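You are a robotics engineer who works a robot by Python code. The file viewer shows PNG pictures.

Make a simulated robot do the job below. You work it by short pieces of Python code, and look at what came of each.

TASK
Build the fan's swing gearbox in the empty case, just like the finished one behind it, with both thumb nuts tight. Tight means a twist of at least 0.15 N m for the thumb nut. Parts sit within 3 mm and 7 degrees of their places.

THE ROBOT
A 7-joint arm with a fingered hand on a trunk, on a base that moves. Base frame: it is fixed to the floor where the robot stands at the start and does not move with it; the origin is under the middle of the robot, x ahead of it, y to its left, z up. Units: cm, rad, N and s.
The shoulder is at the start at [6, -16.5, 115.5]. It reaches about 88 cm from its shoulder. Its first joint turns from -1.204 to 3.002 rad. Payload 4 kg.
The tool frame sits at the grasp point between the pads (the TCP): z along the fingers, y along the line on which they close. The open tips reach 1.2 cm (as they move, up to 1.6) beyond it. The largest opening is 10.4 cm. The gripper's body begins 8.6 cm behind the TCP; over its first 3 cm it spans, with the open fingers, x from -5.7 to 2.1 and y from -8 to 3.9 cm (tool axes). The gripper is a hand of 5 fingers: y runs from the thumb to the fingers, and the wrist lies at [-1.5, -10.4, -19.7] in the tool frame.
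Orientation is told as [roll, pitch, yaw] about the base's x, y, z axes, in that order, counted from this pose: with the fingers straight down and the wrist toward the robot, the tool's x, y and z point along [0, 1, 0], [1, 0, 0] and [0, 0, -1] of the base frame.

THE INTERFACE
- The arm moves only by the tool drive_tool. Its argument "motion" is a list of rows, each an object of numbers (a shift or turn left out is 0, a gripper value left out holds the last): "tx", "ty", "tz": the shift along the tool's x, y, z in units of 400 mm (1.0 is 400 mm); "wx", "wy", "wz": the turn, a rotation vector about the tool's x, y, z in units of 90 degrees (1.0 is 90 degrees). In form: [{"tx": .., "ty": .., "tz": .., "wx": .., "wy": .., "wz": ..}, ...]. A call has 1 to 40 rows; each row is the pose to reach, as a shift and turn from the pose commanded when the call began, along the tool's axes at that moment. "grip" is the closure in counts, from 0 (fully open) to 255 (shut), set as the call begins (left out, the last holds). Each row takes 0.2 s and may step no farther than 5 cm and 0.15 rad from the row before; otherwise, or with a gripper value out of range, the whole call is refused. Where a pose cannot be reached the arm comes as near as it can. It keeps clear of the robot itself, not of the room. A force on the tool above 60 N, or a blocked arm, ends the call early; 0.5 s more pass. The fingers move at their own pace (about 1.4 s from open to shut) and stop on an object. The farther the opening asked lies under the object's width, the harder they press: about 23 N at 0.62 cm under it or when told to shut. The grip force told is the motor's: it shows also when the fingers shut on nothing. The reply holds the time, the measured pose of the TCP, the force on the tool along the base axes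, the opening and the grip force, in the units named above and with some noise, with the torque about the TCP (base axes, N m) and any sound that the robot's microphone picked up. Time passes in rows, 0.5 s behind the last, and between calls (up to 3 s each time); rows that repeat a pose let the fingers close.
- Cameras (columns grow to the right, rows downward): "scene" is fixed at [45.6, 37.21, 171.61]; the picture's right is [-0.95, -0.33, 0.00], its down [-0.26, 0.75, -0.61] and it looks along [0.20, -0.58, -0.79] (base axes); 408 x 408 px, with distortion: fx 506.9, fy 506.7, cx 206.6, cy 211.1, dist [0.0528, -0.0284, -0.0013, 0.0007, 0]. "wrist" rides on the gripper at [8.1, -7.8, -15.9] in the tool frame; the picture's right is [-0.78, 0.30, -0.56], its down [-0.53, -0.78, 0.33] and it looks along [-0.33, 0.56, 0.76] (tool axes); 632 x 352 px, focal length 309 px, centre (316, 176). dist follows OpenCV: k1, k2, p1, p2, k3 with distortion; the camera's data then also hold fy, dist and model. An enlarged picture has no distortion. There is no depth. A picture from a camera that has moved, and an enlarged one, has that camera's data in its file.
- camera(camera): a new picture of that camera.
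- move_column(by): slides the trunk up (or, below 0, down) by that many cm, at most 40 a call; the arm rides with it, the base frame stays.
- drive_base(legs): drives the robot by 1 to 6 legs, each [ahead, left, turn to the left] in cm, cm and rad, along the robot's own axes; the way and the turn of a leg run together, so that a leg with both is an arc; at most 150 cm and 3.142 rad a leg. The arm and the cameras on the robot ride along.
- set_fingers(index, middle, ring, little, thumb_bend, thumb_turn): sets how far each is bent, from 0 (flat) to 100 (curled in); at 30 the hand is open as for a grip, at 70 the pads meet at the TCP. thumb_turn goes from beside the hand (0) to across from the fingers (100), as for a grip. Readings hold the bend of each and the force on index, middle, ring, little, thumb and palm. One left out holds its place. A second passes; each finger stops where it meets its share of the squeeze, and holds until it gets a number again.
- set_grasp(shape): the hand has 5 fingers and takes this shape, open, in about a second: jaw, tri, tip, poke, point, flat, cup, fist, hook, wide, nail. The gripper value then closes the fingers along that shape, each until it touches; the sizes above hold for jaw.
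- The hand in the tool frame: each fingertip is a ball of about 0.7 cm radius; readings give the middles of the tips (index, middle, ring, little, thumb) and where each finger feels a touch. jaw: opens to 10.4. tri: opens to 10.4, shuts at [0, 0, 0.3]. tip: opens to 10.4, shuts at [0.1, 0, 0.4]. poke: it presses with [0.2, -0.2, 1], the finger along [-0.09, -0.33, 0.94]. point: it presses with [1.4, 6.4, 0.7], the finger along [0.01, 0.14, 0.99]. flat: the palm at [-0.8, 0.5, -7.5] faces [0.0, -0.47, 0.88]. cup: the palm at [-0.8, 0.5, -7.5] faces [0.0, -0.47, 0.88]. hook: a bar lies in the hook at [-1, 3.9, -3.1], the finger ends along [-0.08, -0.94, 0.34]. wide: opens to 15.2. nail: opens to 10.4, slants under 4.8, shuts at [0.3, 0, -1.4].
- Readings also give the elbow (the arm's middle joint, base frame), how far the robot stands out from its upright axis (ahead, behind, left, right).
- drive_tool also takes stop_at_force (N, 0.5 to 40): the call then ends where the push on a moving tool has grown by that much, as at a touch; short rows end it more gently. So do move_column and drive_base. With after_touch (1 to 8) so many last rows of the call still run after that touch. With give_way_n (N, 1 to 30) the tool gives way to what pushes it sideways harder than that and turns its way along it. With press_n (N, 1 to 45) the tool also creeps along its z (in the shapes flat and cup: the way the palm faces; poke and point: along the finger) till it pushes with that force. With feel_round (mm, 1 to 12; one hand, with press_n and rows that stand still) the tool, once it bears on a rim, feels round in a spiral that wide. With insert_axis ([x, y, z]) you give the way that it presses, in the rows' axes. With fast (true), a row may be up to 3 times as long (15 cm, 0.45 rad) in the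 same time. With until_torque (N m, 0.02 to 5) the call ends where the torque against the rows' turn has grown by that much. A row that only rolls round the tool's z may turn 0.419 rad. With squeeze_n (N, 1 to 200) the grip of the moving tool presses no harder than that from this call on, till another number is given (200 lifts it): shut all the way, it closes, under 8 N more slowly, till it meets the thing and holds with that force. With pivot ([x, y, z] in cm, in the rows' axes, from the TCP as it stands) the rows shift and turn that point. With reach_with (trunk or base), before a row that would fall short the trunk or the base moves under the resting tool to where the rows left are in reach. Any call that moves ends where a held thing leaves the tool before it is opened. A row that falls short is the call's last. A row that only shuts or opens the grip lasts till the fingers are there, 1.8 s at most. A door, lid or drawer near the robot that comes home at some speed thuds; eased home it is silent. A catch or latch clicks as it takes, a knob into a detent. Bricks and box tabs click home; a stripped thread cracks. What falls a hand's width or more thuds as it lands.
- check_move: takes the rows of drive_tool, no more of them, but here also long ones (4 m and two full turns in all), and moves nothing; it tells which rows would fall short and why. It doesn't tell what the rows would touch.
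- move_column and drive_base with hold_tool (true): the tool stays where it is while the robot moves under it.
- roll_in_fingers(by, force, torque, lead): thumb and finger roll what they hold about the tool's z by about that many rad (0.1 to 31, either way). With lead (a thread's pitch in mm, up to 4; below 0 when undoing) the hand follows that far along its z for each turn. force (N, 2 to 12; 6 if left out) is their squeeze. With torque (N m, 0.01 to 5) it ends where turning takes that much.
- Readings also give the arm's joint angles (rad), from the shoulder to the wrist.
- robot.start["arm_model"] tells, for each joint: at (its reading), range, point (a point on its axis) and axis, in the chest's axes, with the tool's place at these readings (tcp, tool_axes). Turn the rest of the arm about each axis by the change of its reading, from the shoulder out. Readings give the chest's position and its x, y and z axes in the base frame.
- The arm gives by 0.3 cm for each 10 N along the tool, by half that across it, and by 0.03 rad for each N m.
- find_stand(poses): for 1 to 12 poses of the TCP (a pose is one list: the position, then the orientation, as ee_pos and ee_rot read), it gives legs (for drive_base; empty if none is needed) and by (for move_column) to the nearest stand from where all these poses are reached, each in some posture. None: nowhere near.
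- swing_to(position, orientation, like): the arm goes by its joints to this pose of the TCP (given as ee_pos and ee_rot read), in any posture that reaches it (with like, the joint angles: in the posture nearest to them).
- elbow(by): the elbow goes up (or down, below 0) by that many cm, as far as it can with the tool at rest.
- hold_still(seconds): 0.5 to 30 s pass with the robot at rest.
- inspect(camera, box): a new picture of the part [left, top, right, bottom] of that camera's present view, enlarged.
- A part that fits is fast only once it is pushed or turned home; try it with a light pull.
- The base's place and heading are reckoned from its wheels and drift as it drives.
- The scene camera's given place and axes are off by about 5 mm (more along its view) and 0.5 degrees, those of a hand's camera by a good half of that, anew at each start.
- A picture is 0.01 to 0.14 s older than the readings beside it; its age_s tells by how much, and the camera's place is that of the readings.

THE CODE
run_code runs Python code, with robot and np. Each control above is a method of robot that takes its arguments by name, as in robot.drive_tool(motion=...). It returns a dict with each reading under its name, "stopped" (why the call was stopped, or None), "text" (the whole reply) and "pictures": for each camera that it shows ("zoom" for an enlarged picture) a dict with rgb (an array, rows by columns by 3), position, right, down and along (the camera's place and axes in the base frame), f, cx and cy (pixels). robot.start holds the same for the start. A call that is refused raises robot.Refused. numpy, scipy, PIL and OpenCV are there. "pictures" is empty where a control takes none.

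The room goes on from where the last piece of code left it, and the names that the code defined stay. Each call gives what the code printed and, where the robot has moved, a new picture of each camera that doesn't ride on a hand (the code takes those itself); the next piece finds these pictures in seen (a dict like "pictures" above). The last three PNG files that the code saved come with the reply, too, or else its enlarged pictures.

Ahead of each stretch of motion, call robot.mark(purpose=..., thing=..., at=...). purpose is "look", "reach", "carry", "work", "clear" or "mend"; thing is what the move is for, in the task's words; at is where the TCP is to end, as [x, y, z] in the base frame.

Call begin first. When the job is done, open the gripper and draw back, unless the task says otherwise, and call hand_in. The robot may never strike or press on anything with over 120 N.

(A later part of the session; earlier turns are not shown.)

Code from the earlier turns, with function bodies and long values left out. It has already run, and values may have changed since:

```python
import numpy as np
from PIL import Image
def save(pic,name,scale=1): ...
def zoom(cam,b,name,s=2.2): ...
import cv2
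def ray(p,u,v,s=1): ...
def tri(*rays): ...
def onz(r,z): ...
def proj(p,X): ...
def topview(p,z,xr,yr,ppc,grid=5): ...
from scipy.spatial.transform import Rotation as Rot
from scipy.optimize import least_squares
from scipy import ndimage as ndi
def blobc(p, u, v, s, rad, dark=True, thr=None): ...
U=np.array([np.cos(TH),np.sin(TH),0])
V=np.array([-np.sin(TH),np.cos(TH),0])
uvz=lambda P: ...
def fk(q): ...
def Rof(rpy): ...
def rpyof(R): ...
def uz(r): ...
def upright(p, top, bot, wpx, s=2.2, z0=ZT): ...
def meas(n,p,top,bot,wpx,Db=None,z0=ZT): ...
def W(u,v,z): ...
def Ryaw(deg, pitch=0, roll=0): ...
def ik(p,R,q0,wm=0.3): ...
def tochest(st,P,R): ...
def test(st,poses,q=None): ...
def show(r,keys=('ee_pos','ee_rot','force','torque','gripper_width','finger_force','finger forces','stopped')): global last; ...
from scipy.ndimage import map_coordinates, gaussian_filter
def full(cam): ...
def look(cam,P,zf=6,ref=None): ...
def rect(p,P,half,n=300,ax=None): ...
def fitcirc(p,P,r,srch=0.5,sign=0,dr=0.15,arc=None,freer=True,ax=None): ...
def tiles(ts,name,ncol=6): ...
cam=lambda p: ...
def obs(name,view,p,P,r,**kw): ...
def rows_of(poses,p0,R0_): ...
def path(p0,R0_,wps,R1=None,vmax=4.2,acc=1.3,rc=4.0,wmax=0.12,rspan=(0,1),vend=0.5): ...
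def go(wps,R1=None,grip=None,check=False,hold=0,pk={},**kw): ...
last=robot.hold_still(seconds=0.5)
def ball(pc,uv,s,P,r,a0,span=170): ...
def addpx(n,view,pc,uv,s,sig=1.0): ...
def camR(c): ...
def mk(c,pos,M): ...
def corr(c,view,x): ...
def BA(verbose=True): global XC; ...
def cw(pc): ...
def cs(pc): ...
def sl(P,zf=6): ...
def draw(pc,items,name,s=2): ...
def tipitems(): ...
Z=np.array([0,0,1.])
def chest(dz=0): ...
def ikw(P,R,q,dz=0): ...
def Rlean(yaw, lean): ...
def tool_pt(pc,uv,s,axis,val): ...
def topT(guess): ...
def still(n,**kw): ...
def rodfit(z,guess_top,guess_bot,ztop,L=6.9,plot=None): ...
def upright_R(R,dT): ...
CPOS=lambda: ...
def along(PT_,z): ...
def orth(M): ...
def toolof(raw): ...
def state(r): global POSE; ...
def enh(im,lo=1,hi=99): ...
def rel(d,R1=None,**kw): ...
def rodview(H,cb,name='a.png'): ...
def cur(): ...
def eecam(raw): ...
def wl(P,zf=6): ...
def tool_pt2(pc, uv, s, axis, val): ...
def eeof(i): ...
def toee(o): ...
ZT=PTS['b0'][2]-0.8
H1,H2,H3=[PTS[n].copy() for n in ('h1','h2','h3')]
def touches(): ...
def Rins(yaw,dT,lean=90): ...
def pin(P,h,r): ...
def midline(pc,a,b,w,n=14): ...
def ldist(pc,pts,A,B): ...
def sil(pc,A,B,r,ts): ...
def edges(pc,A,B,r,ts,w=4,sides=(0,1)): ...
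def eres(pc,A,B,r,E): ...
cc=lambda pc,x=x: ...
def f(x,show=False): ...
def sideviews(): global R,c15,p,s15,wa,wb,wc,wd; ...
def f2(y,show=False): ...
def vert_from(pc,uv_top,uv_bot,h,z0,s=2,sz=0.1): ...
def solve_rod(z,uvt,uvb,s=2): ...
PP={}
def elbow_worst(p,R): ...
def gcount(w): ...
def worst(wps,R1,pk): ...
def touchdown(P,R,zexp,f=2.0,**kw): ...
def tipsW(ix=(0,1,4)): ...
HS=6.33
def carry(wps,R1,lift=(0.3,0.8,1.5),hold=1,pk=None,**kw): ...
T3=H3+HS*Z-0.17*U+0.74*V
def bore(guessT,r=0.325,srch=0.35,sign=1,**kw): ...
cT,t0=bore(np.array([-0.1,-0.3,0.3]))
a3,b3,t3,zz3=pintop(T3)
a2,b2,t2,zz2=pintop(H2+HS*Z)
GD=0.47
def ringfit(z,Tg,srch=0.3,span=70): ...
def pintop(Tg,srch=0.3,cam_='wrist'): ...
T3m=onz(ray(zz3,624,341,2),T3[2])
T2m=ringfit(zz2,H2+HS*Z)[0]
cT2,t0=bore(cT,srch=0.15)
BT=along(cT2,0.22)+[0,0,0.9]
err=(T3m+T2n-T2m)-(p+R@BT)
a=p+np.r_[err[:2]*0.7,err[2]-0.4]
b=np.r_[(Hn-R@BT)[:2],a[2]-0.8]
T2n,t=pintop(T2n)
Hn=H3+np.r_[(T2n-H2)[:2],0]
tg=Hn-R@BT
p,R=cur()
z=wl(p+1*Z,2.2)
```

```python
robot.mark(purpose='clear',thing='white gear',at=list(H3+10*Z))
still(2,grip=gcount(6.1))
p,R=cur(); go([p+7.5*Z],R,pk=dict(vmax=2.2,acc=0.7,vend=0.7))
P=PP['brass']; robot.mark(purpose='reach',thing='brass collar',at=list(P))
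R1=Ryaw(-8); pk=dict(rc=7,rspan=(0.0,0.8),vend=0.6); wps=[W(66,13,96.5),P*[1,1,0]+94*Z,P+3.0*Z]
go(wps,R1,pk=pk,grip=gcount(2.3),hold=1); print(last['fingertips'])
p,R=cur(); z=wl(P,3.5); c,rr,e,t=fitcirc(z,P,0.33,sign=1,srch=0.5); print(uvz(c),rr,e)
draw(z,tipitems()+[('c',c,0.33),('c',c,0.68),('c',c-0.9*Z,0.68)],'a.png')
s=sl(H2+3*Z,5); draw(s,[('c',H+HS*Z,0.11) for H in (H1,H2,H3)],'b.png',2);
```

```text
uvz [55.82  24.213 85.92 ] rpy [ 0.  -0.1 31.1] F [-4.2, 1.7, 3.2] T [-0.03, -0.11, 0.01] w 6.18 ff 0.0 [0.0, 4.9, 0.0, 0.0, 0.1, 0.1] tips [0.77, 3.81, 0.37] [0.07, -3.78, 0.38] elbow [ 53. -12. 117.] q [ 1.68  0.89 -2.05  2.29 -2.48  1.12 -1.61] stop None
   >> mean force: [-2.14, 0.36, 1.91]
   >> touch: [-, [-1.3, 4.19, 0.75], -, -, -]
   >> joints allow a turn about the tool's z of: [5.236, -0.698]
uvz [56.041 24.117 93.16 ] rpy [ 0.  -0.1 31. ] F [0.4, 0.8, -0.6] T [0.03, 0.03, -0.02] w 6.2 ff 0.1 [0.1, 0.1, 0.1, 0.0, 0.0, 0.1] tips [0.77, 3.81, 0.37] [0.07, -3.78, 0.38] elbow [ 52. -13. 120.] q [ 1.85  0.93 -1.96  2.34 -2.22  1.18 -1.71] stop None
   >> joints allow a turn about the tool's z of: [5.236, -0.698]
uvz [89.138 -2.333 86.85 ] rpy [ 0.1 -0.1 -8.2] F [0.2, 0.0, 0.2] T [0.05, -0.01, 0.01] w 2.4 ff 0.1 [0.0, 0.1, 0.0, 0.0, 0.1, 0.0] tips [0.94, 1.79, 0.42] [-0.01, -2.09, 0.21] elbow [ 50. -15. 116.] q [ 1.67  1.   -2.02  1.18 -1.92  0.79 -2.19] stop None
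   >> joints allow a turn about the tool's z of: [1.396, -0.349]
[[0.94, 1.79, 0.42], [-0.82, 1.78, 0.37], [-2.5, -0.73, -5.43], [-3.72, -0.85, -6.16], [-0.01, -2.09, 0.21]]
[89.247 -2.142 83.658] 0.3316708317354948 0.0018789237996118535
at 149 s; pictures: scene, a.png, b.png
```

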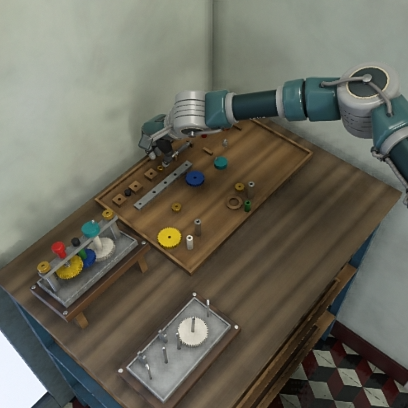

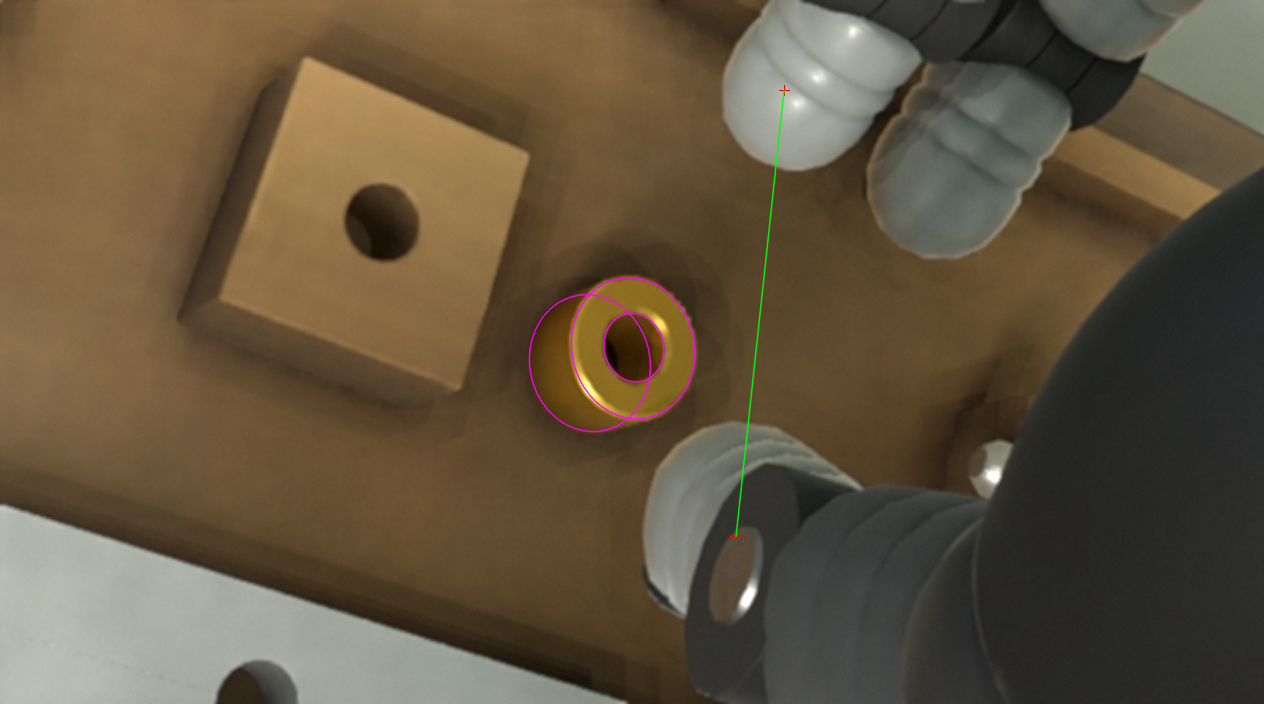

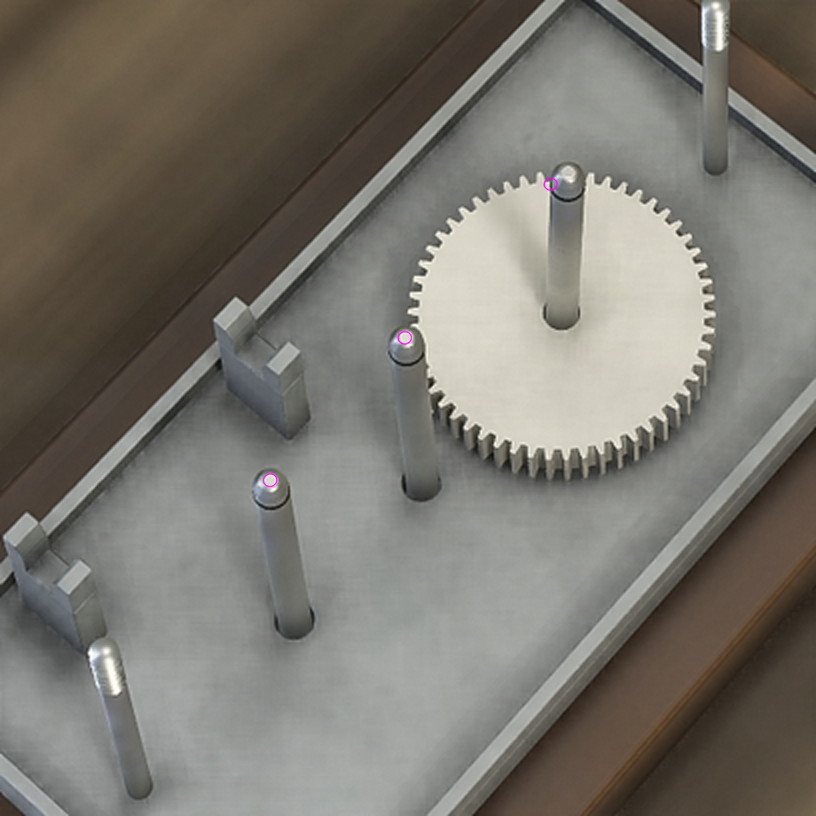

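```python
touchdown(c-R1@np.array([0.03,0.0,0]),R1,ZT+1.15); print(tipsW())
still(6,grip=255,squeeze_n=4,press_n=2); print(tipsW(),last['fingertips'])
p,R=cur(); z=wl(p,4); draw(z,tipitems()+[('c',c,0.33),('c',c,0.68)],'a.png');
```

```text
uvz [89.167 -2.107 84.01 ] rpy [ 0.1  0.1 -7.8] F [-0.3, 0.2, -0.1] T [0.01, 0.0, 0.03] w 2.42 ff 0.2 [0.1, 0.1, 0.1, 0.0, 0.6, 0.0] tips [0.76, 1.85, 0.38] [-0.01, -2.09, 0.21] elbow [ 51. -14. 115.] q [ 1.61  0.98 -2.02  1.14 -1.93  0.74 -2.17] stop stopped in row 10: the force on the tool changed by as much as was asked; the commanded pose now lies on the row's line, as far along as the tool got
   >> touch: [-, -, -, -, [0.49, -2.26, 1.22]]
   >> joints allow a turn about the tool's z of: [1.222, -0.349]
   >> stopped in row 10: the force on the tool changed by as much as was asked; the commanded pose now lies on the row's line, as far along as the tool got
[array([91.102, -1.603, 83.628]), array([90.819, -3.159, 83.635]), array([87.094, -1.834, 83.804])]
uvz [89.254 -2.137 83.95 ] rpy [ 0.1  0.1 -7.8] F [0.4, 0.6, 1.5] T [0.0, 0.0, 0.0] w 0.27 ff 3.8 [2.5, 2.8, 0.0, 0.0, 5.9, 0.1] tips [0.75, 0.78, 0.37] [-0.03, -1.3, 0.3] elbow [ 51. -14. 115.] q [ 1.61  0.98 -2.02  1.14 -1.93  0.74 -2.17] stop None
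   >> mean force: [-0.69, 0.36, 2.71]
   >> touch: [[0.46, 0.39, 0.46], [-0.51, 0.26, 0.39], -, -, [0.07, -0.82, 0.53]]
   >> joints allow a turn about the tool's z of: [1.222, -0.349]
[array([90.127, -1.499, 83.58 ]), array([89.839, -3.165, 83.547]), array([87.961, -1.99 , 83.653])] [[0.75, 0.78, 0.37], [-0.94, 0.72, 0.4], [-2.53, -0.67, -6.12], [-3.6, -0.65, -6.75], [-0.03, -1.3, 0.3]]
at 153 s; pictures: scene, a.png
```

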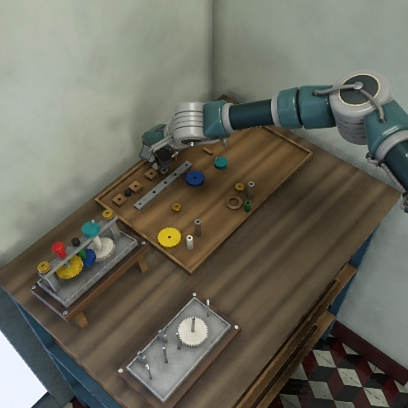

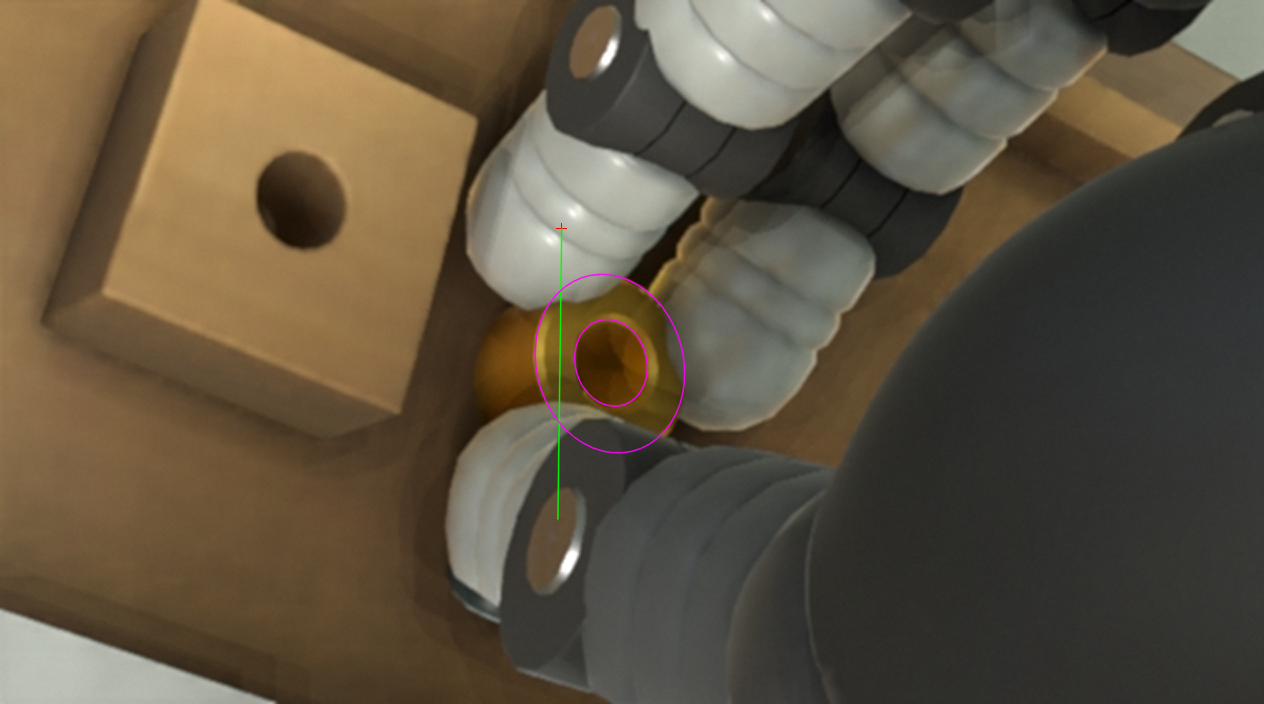

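```python
def liftcheck(h=1.5):
    p,R=cur(); state(robot.drive_tool(motion=rows_of([(p+k*Z,R) for k in (0.25*h,0.6*h,h)],p,R)))
    ff=last['finger forces']; return ff[4]>1 and ff[0]+ff[1]>1
robot.mark(purpose='carry',thing='brass collar',at=list(H1+1.2*Z))
if liftcheck():
    BT=np.array([-0.05,-0.12,1.15]); RP=Ryaw(40); T1=H1+HS*Z
    tg=T1+1.7*Z+0.6*U-RP@BT; p,R=cur()
    carry([p+9*Z-1*U,W(70,10,96),W(59,27,96),tg],RP,lift=())
    p,R=cur(); z=wl(p-1.5*Z,3.2); draw(z,tipitems()+[('c',T1,0.11),('c',H2+HS*Z,0.11),('c',p+R@[-0.05,-0.12,0.25],0.33)],'a.png')
    cT,t0=bore(np.array([-0.05,-0.12,0.25]),0.33,srch=0.25); T1m,t1=pintop(T1); tiles([t0,t1],'b.png')
```

```text
uvz [89.094 -2.06  85.48 ] rpy [ 0.1  0.1 -7.8] F [0.2, -0.6, 0.6] T [-0.01, -0.01, 0.01] w 0.27 ff 4.7 [2.3, 2.8, 0.1, 0.0, 4.7, 0.1] tips [0.75, 0.78, 0.37] [-0.03, -1.3, 0.3] elbow [ 51. -15. 116.] q [ 1.63  0.99 -2.01  1.16 -1.93  0.77 -2.18] stop None
   >> touch: [[0.4, 0.31, 0.41], [-0.63, 0.24, 0.32], -, -, [0.06, -0.66, 0.38]]
   >> joints allow a turn about the tool's z of: [1.222, -0.349]
uvz [56.384 31.077 93.33 ] rpy [ 0.1  0.1 39.8] F [0.3, 0.0, 0.0] T [0.0, 0.01, -0.02] w 0.31 ff 3.7 [2.1, 2.8, 0.1, 0.0, 3.9, 0.0] tips [0.75, 0.78, 0.37] [-0.03, -1.3, 0.3] elbow [ 54.  -8. 121.] q [ 1.8   0.74 -1.91  2.18 -2.17  1.09 -1.81] stop None
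   >> touch: [[0.35, 0.26, 0.43], [-0.63, 0.3, 0.37], -, -, [0.09, -0.72, 0.24]]
   >> joints allow a turn about the tool's z of: [5.411, -0.698]
bore [-0.014 -0.051  0.25 ] r 0.329 e 0.003
top [55.682 30.955 90.857] score 63
at 158 s; pictures: scene, a.png, b.png
```

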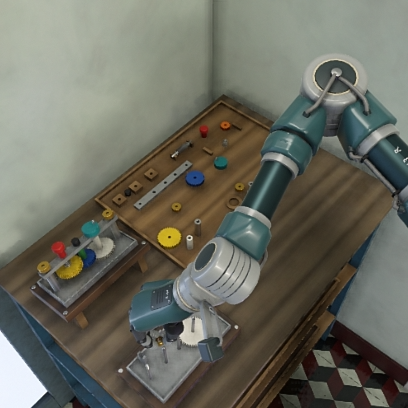

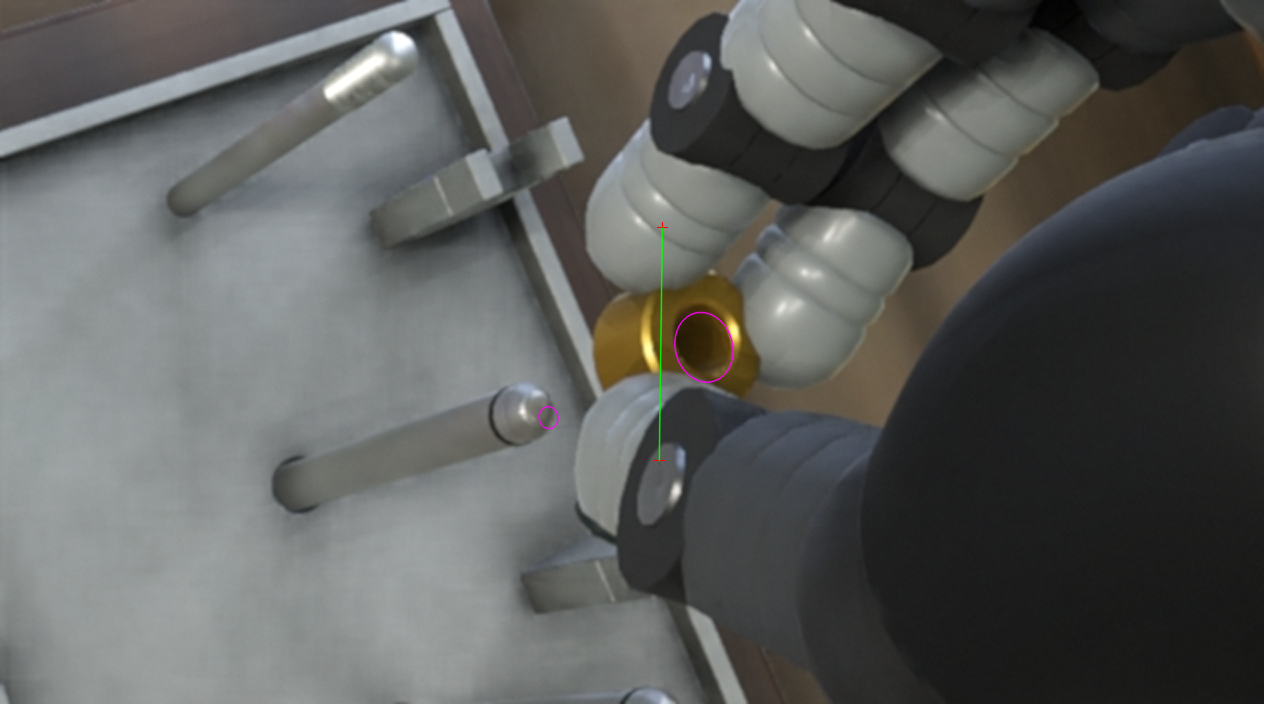

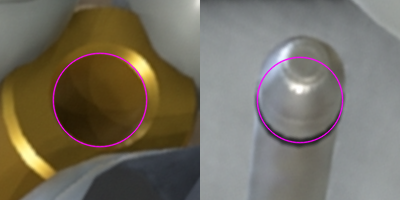

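```python
def approach(T,BT,h=0.35):
    p,R=cur(); a=T+h*Z-R@BT
    go([a+min(0.6,max(p[2]-a[2]-0.2,0.05))*Z,a],R,pk=dict(vmax=0.9,acc=0.4,vend=0.2,rc=0.8),hold=1)
    p,R=cur(); err=T-(p+R@BT); print('to go',uvz(err)); return err
def slide(err,H,BT,zend,f=3,eng=0.45,over=0.0,vmax=0.5):
    p,R=cur(); k=0.8 if np.hypot(*err[:2])>0.06 else 0
    a0=p+np.r_[err[:2]*k,min(err[2]+0.1,-0.02)]; a=p+np.r_[err[:2]*k,err[2]-eng]; xy=(H-R@BT)[:2]
    b=np.r_[xy,a[2]-0.8]; e=np.r_[xy,zend-(R@BT)[2]-over]
    ps=[(a0,R),((a0+a)/2,R),(a,R)]+path(a,R,[b,e] if e[2]<b[2]-0.1 else [e],R,vmax=vmax,acc=0.15,vend=0.25,rc=0.3)
    state(robot.drive_tool(motion=rows_of(ps,p,R),stop_at_force=f)); p,R=cur(); print('part bottom over floor %.2f, aimed %.2f'%((p+R@BT)[2]-H2[2],zend-H2[2]))
BT=cT+[0,0,0.9]
err=approach(T1m,BT)
if np.hypot(*err[:2])<0.25:
    slide(err,T1m,BT,H1[2]+0.12)
p,R=cur(); z=wl(p+1*Z,2.6); draw(z,tipitems()+[('c',T1m,0.11),('c',p+R@cT,0.33)],'a.png');
```

```text
uvz [55.846 30.887 92.65 ] rpy [-0.2  0.3 39.8] F [0.0, 0.3, 0.3] T [-0.02, 0.0, 0.0] w 0.31 ff 4.5 [2.0, 2.9, 0.0, 0.1, 4.0, 0.0] tips [0.75, 0.78, 0.37] [-0.03, -1.3, 0.3] elbow [ 54.  -7. 120.] q [ 1.79  0.74 -1.91  2.2  -2.21  1.11 -1.79] stop None
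   >> touch: [[0.4, 0.35, 0.47], [-0.65, 0.36, 0.38], -, -, [0.01, -0.69, 0.36]]
   >> joints allow a turn about the tool's z of: [5.411, -0.698]
to go [-0.132  0.118 -0.644]
uvz [55.802 31.052 85.67 ] rpy [-0.2  0.3 39.9] F [0.6, 0.2, 2.2] T [-0.01, 0.03, 0.0] w 0.36 ff 3.5 [2.9, 3.3, 0.1, 0.0, 6.3, 0.1] tips [0.78, 0.73, 0.35] [-0.11, -1.29, 0.25] elbow [ 55.  -6. 116.] q [ 1.63  0.71 -1.97  2.15 -2.42  1.07 -1.71] stop stopped in row 16: the force on the tool changed by as much as was asked; the commanded pose now lies on the row's line, as far along as the tool got
   >> touch: [[0.4, 0.35, 0.38], [-0.56, 0.32, 0.26], -, -, [-0.04, -0.94, 0.56]]
   >> joints allow a turn about the tool's z of: [5.411, -0.698]
   >> stopped in row 16: the force on the tool changed by as much as was asked; the commanded pose now lies on the row's line, as far along as the tool got
part bottom over floor -0.01, aimed 0.12
at 163 s; pictures: scene, a.png
```

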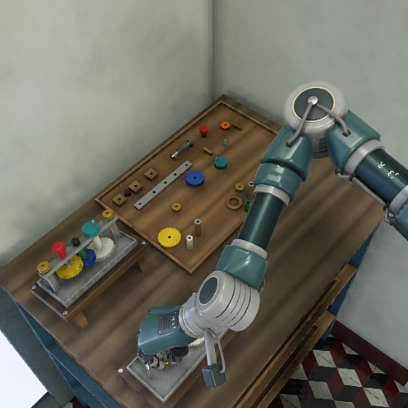

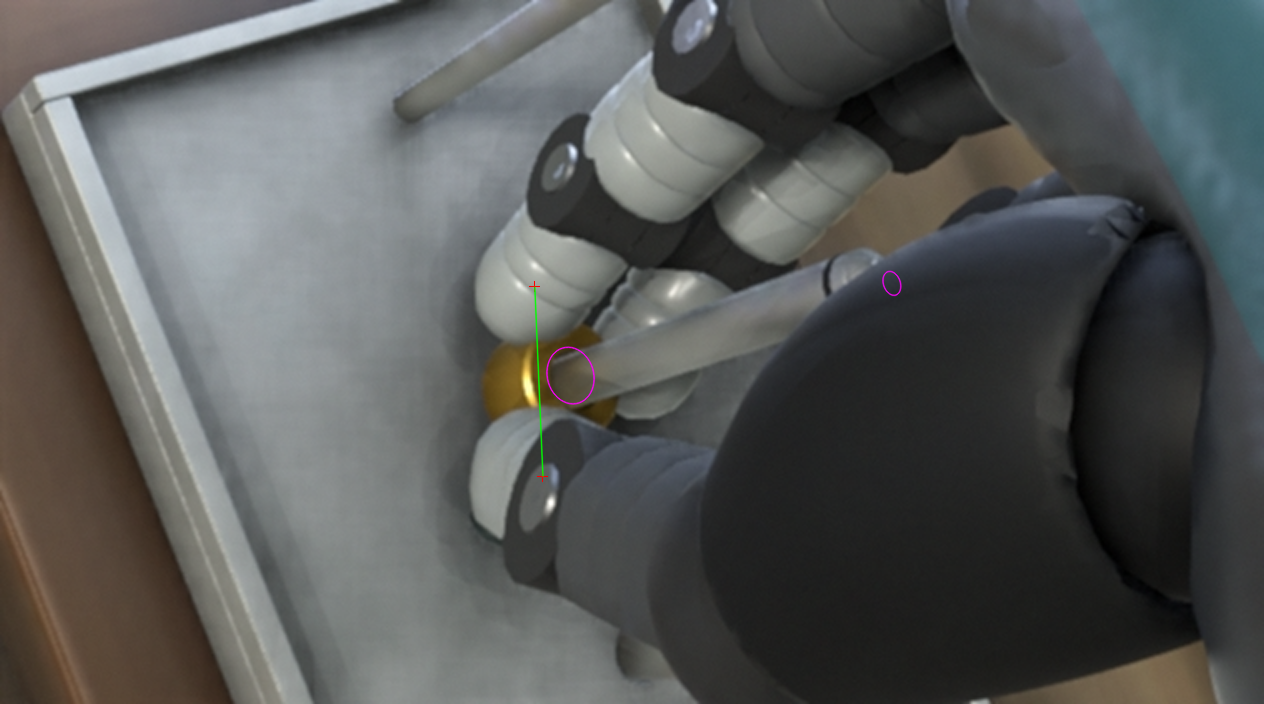

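```python
def release(w,rise,thing,n=2):
    p,R=cur(); robot.mark(purpose='clear',thing=thing,at=list(p+rise*Z))
    state(robot.drive_tool(motion=rows_of([(p+0.08*Z,R)]*n,p,R),grip=gcount(w)))
    p,R=cur(); go([p+rise*Z],R,pk=dict(vmax=2.2,acc=0.7,vend=0.7))
release(1.9,7.6,'brass collar')
state(robot.set_grasp(shape='tip'))
P=PP['blue']; robot.mark(purpose='reach',thing='blue gear',at=list(P))
R1=Ryaw(-20); pk=dict(rc=7,rspan=(0.0,0.85),vend=0.6); wps=[W(64,14,96.5),P*[1,1,0]+94*Z,P+3.0*Z]
print(worst(wps,R1,pk)); go(wps,R1,pk=pk,grip=gcount(5.5),hold=1)
p,R=cur(); z=wl(P,2.8); c,rr,e,t=fitcirc(z,P,0.33,sign=1,srch=0.5); print(uvz(c),rr,e)
draw(z,tipitems()+[('c',c,0.33),('c',c,2.17),('c',c-0.85*Z,2.17)],'a.png')
s=sl(H2+3*Z,5); draw(s,[('c',H+HS*Z,0.11) for H in (H1,H2,H3)],'b.png',2);
```

```text
uvz [55.75  30.967 86.03 ] rpy [-0.2  0.  39.8] F [-1.0, -1.5, 0.6] T [0.04, -0.04, -0.07] w 1.77 ff 0.0 [0.2, 3.1, 0.0, 0.1, 0.0, 0.0] tips [0.9, 1.57, 0.46] [-0.05, -1.78, 0.22] elbow [ 55.  -6. 116.] q [ 1.63  0.71 -1.97  2.16 -2.42  1.07 -1.71] stop None
   >> touch: [-, [-0.51, 4.23, -1.54], -, -, -]
   >> joints allow a turn about the tool's z of: [5.411, -0.698]
uvz [55.899 31.08  93.53 ] rpy [-0.3  0.1 39.9] F [0.5, 0.2, -0.3] T [0.0, -0.03, -0.01] w 1.78 ff 0.1 [0.1, 0.0, 0.0, 0.0, 0.0, 0.0] tips [0.9, 1.57, 0.46] [-0.05, -1.78, 0.22] elbow [ 54.  -7. 120.] q [ 1.79  0.74 -1.88  2.2  -2.18  1.13 -1.81] stop None
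   >> joints allow a turn about the tool's z of: [5.411, -0.698]
uvz [55.905 31.093 93.51 ] rpy [-0.3  0.1 39.9] F [-0.6, 0.9, 0.9] T [0.02, -0.01, -0.02] w 9.54 ff 0.0 [0.1, 0.0, 0.0, 0.0, 0.0, 0.0] tips [0.14, 5.46, 0.43] [0.11, -5.9, 0.18] elbow [ 54.  -7. 120.] q [ 1.78  0.74 -1.88  2.2  -2.18  1.13 -1.81] stop None
(16, np.float64(-22.4))
uvz [80.38  -4.547 87.59 ] rpy [ -0.1   0.  -20.1] F [0.4, -1.0, -0.5] T [-0.01, -0.01, -0.01] w 5.44 ff 0.1 [0.1, 0.0, 0.0, 0.0, 0.0, 0.0] tips [0.05, 3.4, 0.38] [-0.04, -3.59, 0.35] elbow [ 46. -21. 117.] q [ 1.67  1.24 -1.95  1.61 -2.21  1.06 -1.78] stop None
   >> joints allow a turn about the tool's z of: [2.094, -0.698]
[80.444 -4.441 84.581] 0.3237585501072834 0.0016915559147042125
at 171 s; pictures: scene, a.png, b.png
```

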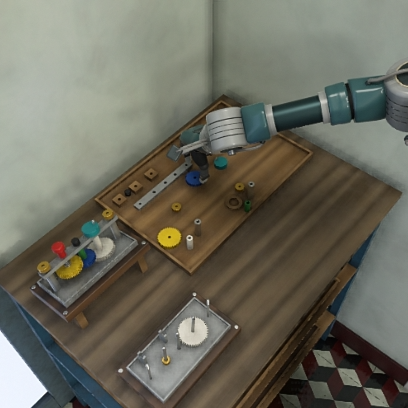

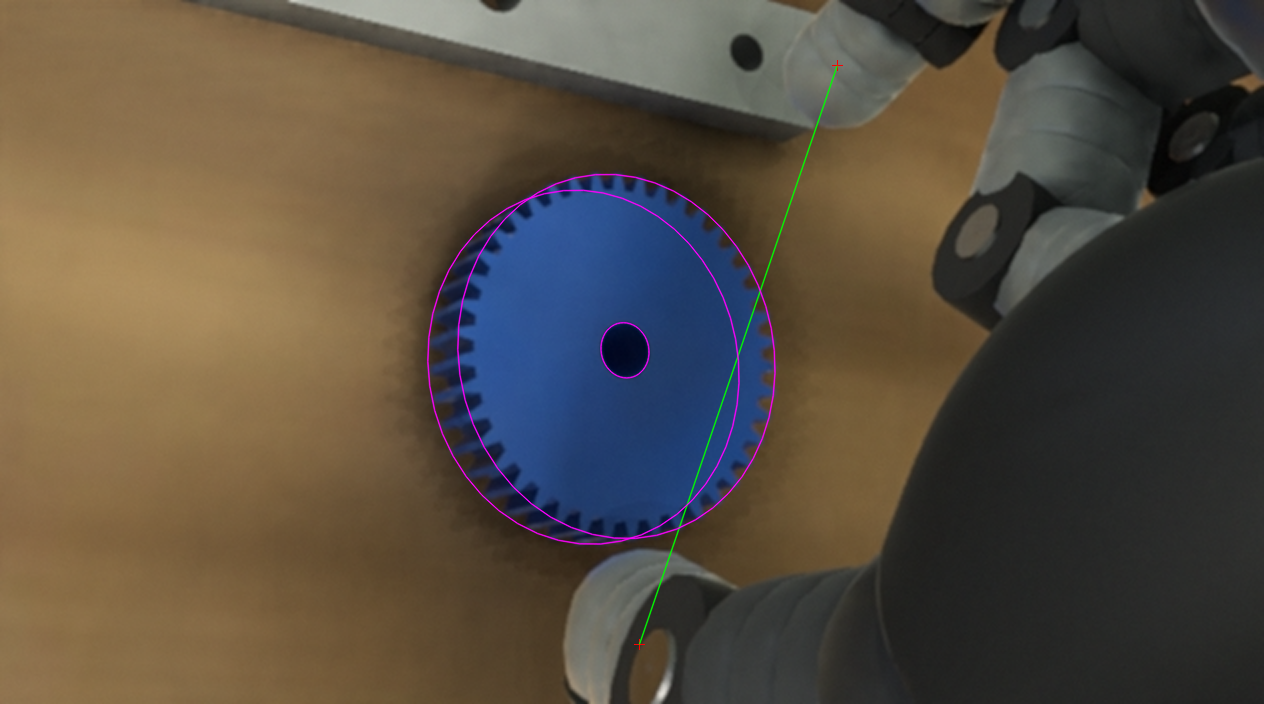

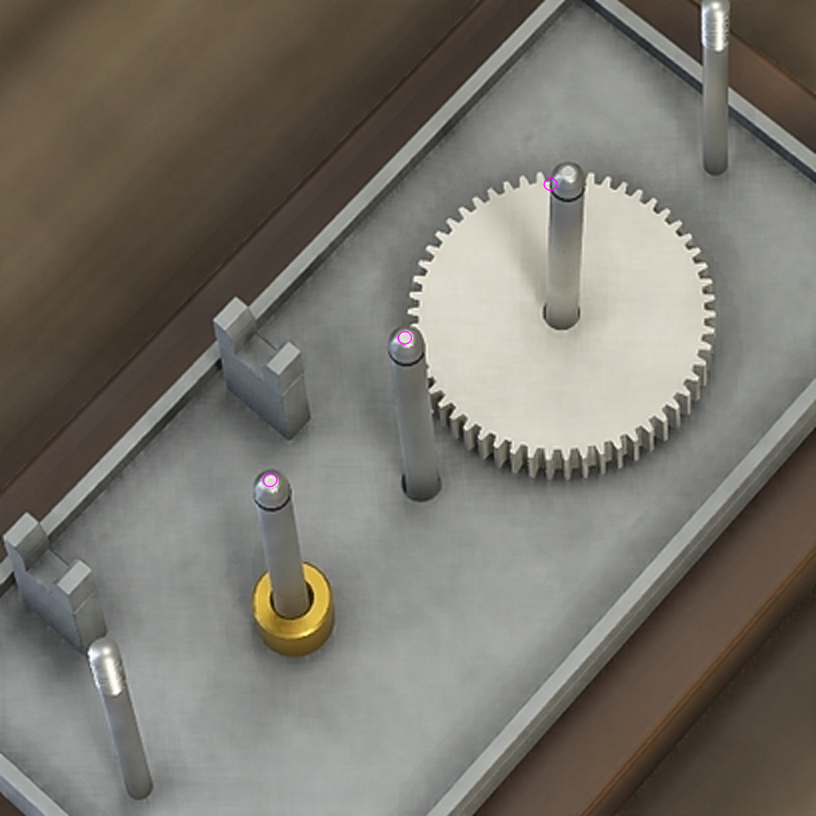

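```python
def settle(P,R,vmax=0.9):
    p,_=cur(); return go([np.r_[P[:2],(p[2]+P[2])/2],P],R,pk=dict(vmax=vmax,acc=0.4,vend=0.22,rc=1),hold=1)
settle(np.r_[c[:2],84.66]-R1@np.array([0.03,-0.12,0]),R1)
p,R=cur(); z=wl(c,6); c1,rr,e,t=fitcirc(z,c,0.325,sign=1,srch=0.3); print('gear in tool',R.T@(c1-p))
cT=R.T@(c1-p)
if abs(cT[0]-0.03)<0.2:
    still(6,grip=255,squeeze_n=6)
    robot.mark(purpose='carry',thing='blue gear',at=list(H2+1.9*Z))
    if liftcheck():
        p,R=cur(); z=wl(p,2.8); draw(z,tipitems()+[('c',p+R@cT,0.325),('c',p+R@cT,2.17)],'a.png')
```

```text
uvz [80.519 -4.438 84.65 ] rpy [ -0.1   0.  -20. ] F [-0.4, -0.2, -0.2] T [-0.03, -0.02, 0.04] w 5.44 ff 0.0 [0.0, 0.0, 0.1, 0.0, 0.1, 0.0] tips [0.05, 3.4, 0.38] [-0.04, -3.59, 0.35] elbow [ 46. -21. 116.] q [ 1.61  1.21 -1.96  1.58 -2.25  1.   -1.74] stop None
   >> joints allow a turn about the tool's z of: [1.92, -0.698]
gear in tool [-0.003 -0.04   0.069]
uvz [80.517 -4.461 84.65 ] rpy [ -0.1  -0.1 -20.2] F [-0.4, 0.1, 0.1] T [-0.02, 0.01, -0.01] w 3.51 ff 5.9 [6.0, 0.1, 0.0, 0.0, 6.0, 0.1] tips [0.0, 2.28, 0.45] [0.01, -2.71, 0.39] elbow [ 46. -21. 116.] q [ 1.61  1.21 -1.96  1.58 -2.25  1.   -1.74] stop None
   >> mean force: [0.13, -0.01, -0.08]
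   >> touch: [[0.12, 1.9, 0.44], -, -, -, [-0.09, -2.03, 0.4]]
   >> joints allow a turn about the tool's z of: [1.92, -0.698]
uvz [80.578 -4.533 86.04 ] rpy [ -0.1   0.1 -20. ] F [-1.0, 0.3, 0.6] T [-0.02, 0.0, 0.01] w 3.51 ff 6.0 [6.0, 0.0, 0.1, 0.0, 6.0, 0.0] tips [0.0, 2.28, 0.45] [0.01, -2.71, 0.39] elbow [ 46. -21. 116.] q [ 1.63  1.22 -1.94  1.58 -2.23  1.03 -1.77] stop None
   >> touch: [[0.09, 1.94, 0.4], -, -, -, [-0.05, -2.15, 0.36]]
   >> joints allow a turn about the tool's z of: [2.094, -0.698]
at 176 s; pictures: scene, a.png
```

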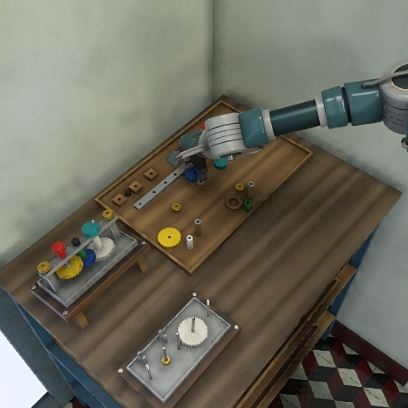

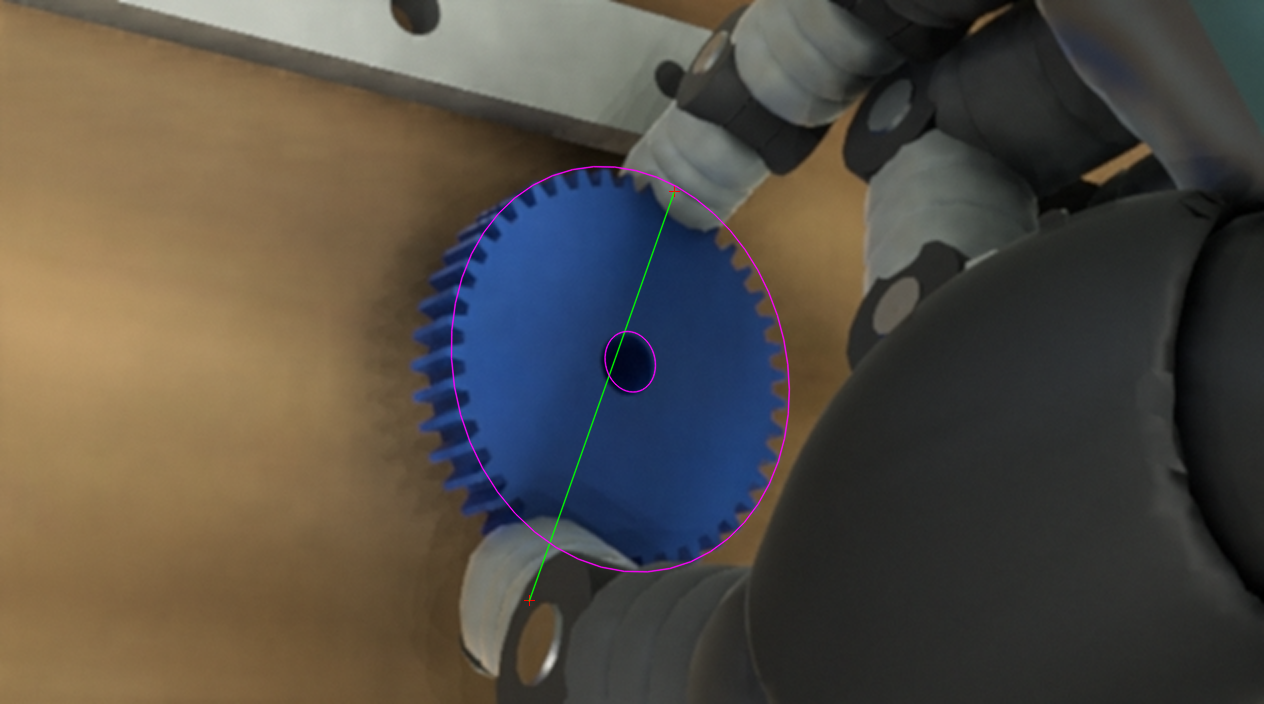

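```python
BT=cT+[0,0,1.8]; RP=Ryaw(38); T2=H2+HS*Z
tg=T2+1.2*Z+2.4*U-0.6*V-RP@BT; p,R=cur()
carry([p+9*Z-1*U,W(68,12,96.5),W(61,24,96.5),tg],RP,lift=())
def hullfit(z,mask,cT,r,th,excl=(),free_r=False,borepx=None,name='b.png'):
    """pose of a disc (top centre cT in the tool frame, radius r, thickness th) from its outline"""
    p,R=z['tool']; lab,n=ndi.label(ndi.binary_opening(mask,iterations=1)); m=lab==(np.bincount(lab.ravel())[1:].argmax()+1)
    m=ndi.binary_dilation(m,iterations=1)&mask; yy,xx=np.nonzero(m); pts=np.stack([xx,yy],1).astype(float)
    ph=np.arange(0,360,4.); keep=np.ones(len(ph),bool)
    for a,b in excl: keep&=~(((ph-a)%360)<=((b-a)%360))
    D=np.stack([np.cos(np.radians(ph)),np.sin(np.radians(ph))],1)[keep]; h=(pts@D.T).max(0)+0.4
    t=np.linspace(0,2*np.pi,180,endpoint=False); E=np.stack([np.cos(t),np.sin(t),0*t],1)
    def model(x):
        Q=Rot.from_rotvec([x[3],x[4],0]).as_matrix(); rr=x[5] if free_r else r
        X=np.r_[x[:3]+rr*E@Q.T,x[:3]+(rr*E+[0,0,th])@Q.T]; return proj(z,p+X@R.T),Q
    def f(x):
        uv,Q=model(x); o=list(((uv@D.T).max(0)-h)/0.7)+[(x[2]-cT[2])/0.08,(x[5]-r)/0.05,x[3]/0.2,x[4]/0.2]
        if borepx is not None: o+=list((proj(z,p+R@x[:3])-borepx)/0.2)
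        return np.array(o)
    s=least_squares(f,np.r_[cT,0,0,r],loss='soft_l1'); x=s.x; uv,Q=model(x)
    im=cv2.resize(z['rgb'],None,fx=2,fy=2,interpolation=cv2.INTER_CUBIC)
    for k in (uv[:180],uv[180:]): cv2.polylines(im,[np.round(((k+.5)*2-.5)*16).astype(np.int32)],True,(255,0,255),1,cv2.LINE_AA,4)
    Image.fromarray(im).save(name); print('centre',x[:3],'tilt deg',np.degrees(x[3:5]),'r %.3f'%x[5],'res %.2f'%np.median(np.abs(s.fun))); return x[:3],Q[:,2]
cT1,t0=bore(cT,0.325,srch=0.25); p,R=cur(); z=wl(p+R@(cT+[0,0,0.3]),3.6); im=z['rgb'].astype(int)
cF,aF=hullfit(z,im[...,2]>im[...,0]+28,cT1,2.15,0.85,excl=[(55,150),(262,325)],free_r=True,borepx=proj(z,p+R@cT1))
T2m,t1=pintop(T2); T1m,t2=pintop(H1+HS*Z); tiles([t0,t1,t2],'a.png')
```

```text
uvz [57.99 26.97 94.01] rpy [ 0.2 -0.3 38.1] F [0.6, -0.5, 0.5] T [-0.02, 0.01, 0.03] w 3.47 ff 5.7 [5.8, 0.0, 0.1, 0.1, 5.9, 0.1] tips [0.0, 2.28, 0.45] [0.01, -2.71, 0.39] elbow [ 52. -13. 119.] q [ 1.74  0.9  -1.83  2.23 -2.19  1.11 -1.92] stop None
   >> touch: [[0.11, 1.86, 0.41], -, -, -, [-0.07, -2.16, 0.34]]
   >> joints allow a turn about the tool's z of: [5.411, -0.524]
bore [ 0.013 -0.091  0.069] r 0.332 e 0.001
centre [ 0.01  -0.082  0.078] tilt deg [0.907 0.225] r 2.171 res 0.27
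top [55.816 27.693 90.856] score 58
top [55.781 31.03  90.857] score 58
at 179 s; pictures: scene, b.png, a.png
```

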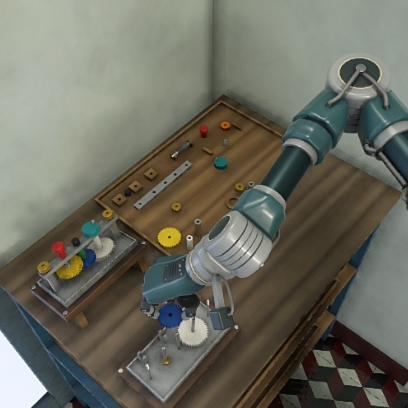

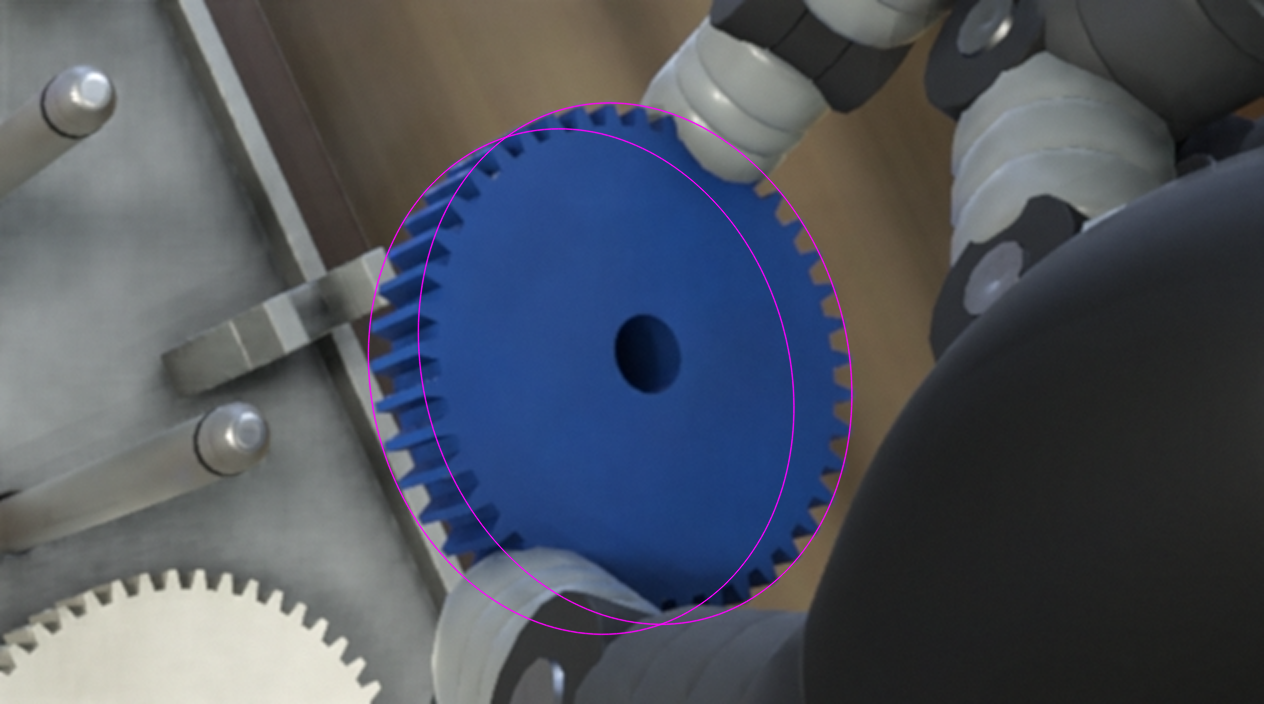

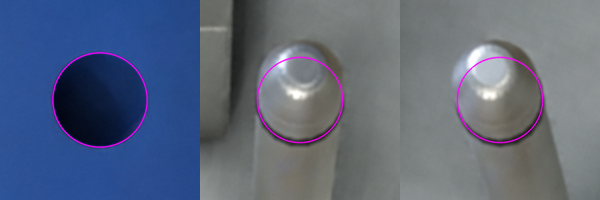

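```python
cT=cF; BT=cF+1.8*aF
err=approach(T2m,BT)
T1n,t=pintop(T1m); dd=np.r_[(T1n-T1m)[:2],0]; err=err+dd; print('with reference',uvz(err))
if np.hypot(*err[:2])<0.25: slide(err,T2m+dd,BT,H2[2]+0.25,f=2.5)
p,R=cur(); z=wl(p+1*Z,2.2); draw(z,tipitems()+[('c',T2m,0.11),('c',p+R@cT,0.33)],'a.png');
```

```text
uvz [55.983 27.566 93.12 ] rpy [ 0.2 -0.3 38.2] F [-0.5, 0.1, -0.4] T [0.0, -0.03, 0.02] w 3.47 ff 6.1 [6.0, 0.1, 0.1, 0.0, 5.9, 0.0] tips [0.0, 2.28, 0.45] [0.01, -2.71, 0.39] elbow [ 53. -11. 118.] q [ 1.71  0.87 -1.83  2.27 -2.24  1.15 -1.84] stop None
   >> touch: [[0.14, 1.9, 0.41], -, -, -, [-0.09, -2.1, 0.34]]
   >> joints allow a turn about the tool's z of: [5.411, -0.698]
to go [-0.075  0.171 -0.385]
top [55.818 30.926 90.857] score 55
with reference [-0.038  0.067 -0.385]
uvz [56.015 27.675 86.71 ] rpy [ 0.2 -0.3 38.2] F [-0.2, 1.0, 0.8] T [0.03, 0.04, 0.04] w 3.41 ff 2.9 [4.6, 0.0, 0.0, 0.0, 4.6, 0.0] tips [0.0, 2.28, 0.45] [0.01, -2.71, 0.39] elbow [ 54. -10. 115.] q [ 1.57  0.84 -1.91  2.22 -2.45  1.09 -1.76] stop None
   >> touch: [[-0.17, 1.89, 0.37], -, -, -, [-0.16, -2.34, 0.53]]
   >> joints allow a turn about the tool's z of: [5.411, -0.698]
part bottom over floor 0.31, aimed 0.25
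at 184 s; pictures: scene, a.png
```

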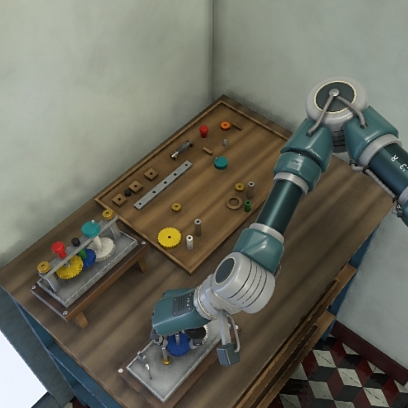

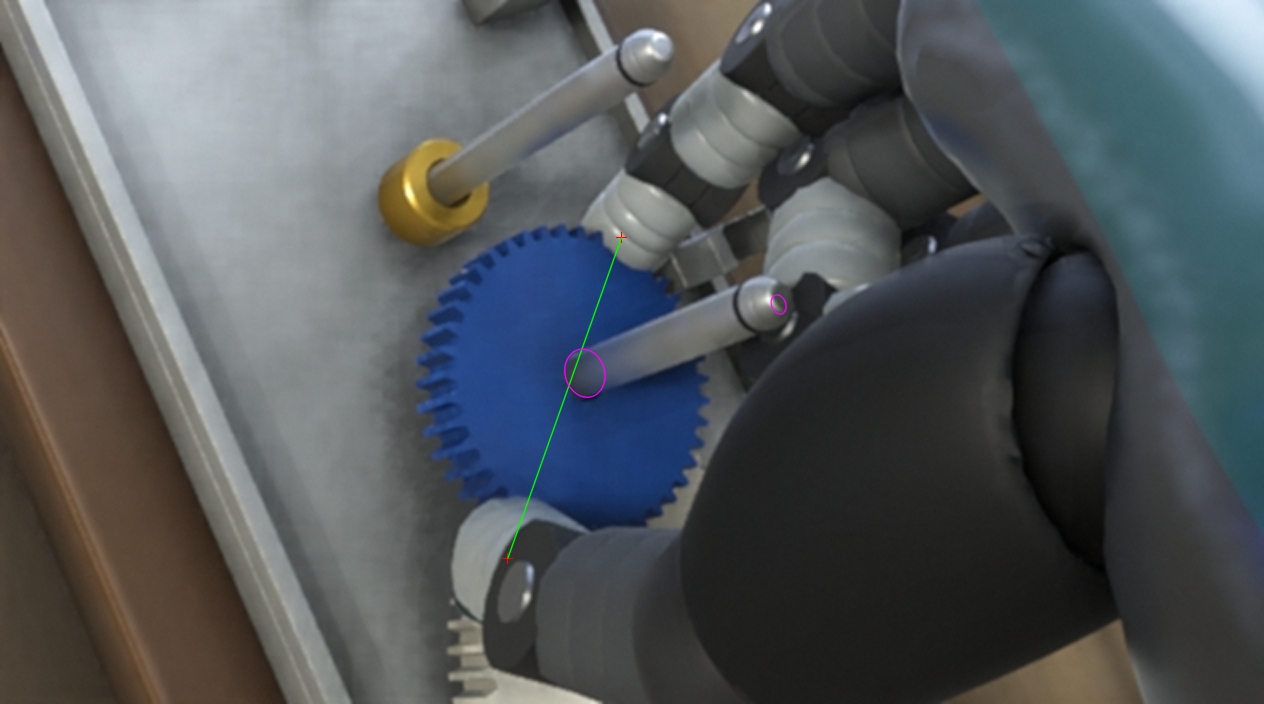

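```python
release(4.9,7.0,'blue gear')
state(robot.set_grasp(shape='tri'))
print('block',[uvz(onz(ray(z5c,*uv,2.2),ZT+0.9)) for uv in [(750,158),(771,139),(866,194),(845,212)]])
P=PP['orange']; robot.mark(purpose='reach',thing='orange pinion',at=list(P))
R1=Ryaw(-22); pk=dict(rc=8,rspan=(0.0,0.8),vend=0.6); wps=[W(66,12,96.5),P*[1,1,0]+94*Z,P+3.0*Z]
print(worst(wps,R1,pk)); go(wps,R1,pk=pk,grip=gcount(3.6),hold=1)
p,R=cur(); z=wl(P,3.2); c,rr,e,t=fitcirc(z,P,0.33,sign=1,srch=0.5); print(uvz(c),rr,e)
draw(z,tipitems()+[('c',c,0.33),('c',c,1.3),('c',c-0.87*Z,1.3)],'a.png')
s=sl(H2+3*Z,5); draw(s,[('c',H+HS*Z,0.11) for H in (H1,H2,H3)]+[('c',H2+1.83*Z,2.17)],'b.png',2);
```

```text
uvz [56.033 27.629 86.71 ] rpy [ 0.2 -0.3 38.1] F [0.3, -0.6, -0.8] T [0.01, -0.01, 0.0] w 4.93 ff 0.0 [0.0, 0.0, 0.0, 0.0, 0.0, 0.0] tips [0.02, 3.2, 0.37] [0.01, -3.24, 0.32] elbow [ 54. -10. 115.] q [ 1.57  0.84 -1.91  2.22 -2.45  1.09 -1.76] stop None
   >> joints allow a turn about the tool's z of: [5.411, -0.698]
uvz [55.868 27.693 93.82 ] rpy [ 0.2 -0.3 38.2] F [-0.4, -0.1, -0.2] T [-0.01, 0.0, -0.02] w 4.93 ff 0.1 [0.0, 0.0, 0.1, 0.1, 0.0, 0.1] tips [0.02, 3.2, 0.37] [0.01, -3.24, 0.32] elbow [ 53. -11. 119.] q [ 1.72  0.86 -1.84  2.27 -2.23  1.15 -1.83] stop None
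   >> joints allow a turn about the tool's z of: [5.411, -0.698]
uvz [55.885 27.678 93.82 ] rpy [ 0.2 -0.3 38.1] F [-0.2, -0.6, 0.3] T [-0.01, 0.0, 0.03] w 9.47 ff 0.0 [0.1, 0.1, 0.1, 0.1, 0.0, 0.0] tips [0.82, 5.47, 0.42] [-0.04, -5.87, 0.21] elbow [ 53. -11. 119.] q [ 1.72  0.87 -1.84  2.27 -2.23  1.15 -1.83] stop None
block [array([ 85.648, -24.468,  83.648]), array([ 85.678, -25.255,  83.648]), array([ 82.956, -25.26 ,  83.648]), array([ 82.954, -24.505,  83.648])]
(18, np.float64(-25.4))
uvz [ 86.717 -23.256  86.69 ] rpy [ -0.3   0.1 -21.8] F [-1.0, -0.2, -0.7] T [0.0, 0.02, 0.02] w 3.6 ff 0.1 [0.0, 0.0, 0.1, 0.1, 0.0, 0.1] tips [0.93, 2.45, 0.43] [-0.01, -2.63, 0.3] elbow [ 45. -22. 116.] q [ 1.47  1.25 -1.8   0.99 -1.85  0.74 -2.42] stop None
   >> joints allow a turn about the tool's z of: [1.047, -0.175]
[ 86.798 -23.135  83.619] 0.32845179600603075 0.001400924664106018
at 193 s; pictures: scene, a.png, b.png
```

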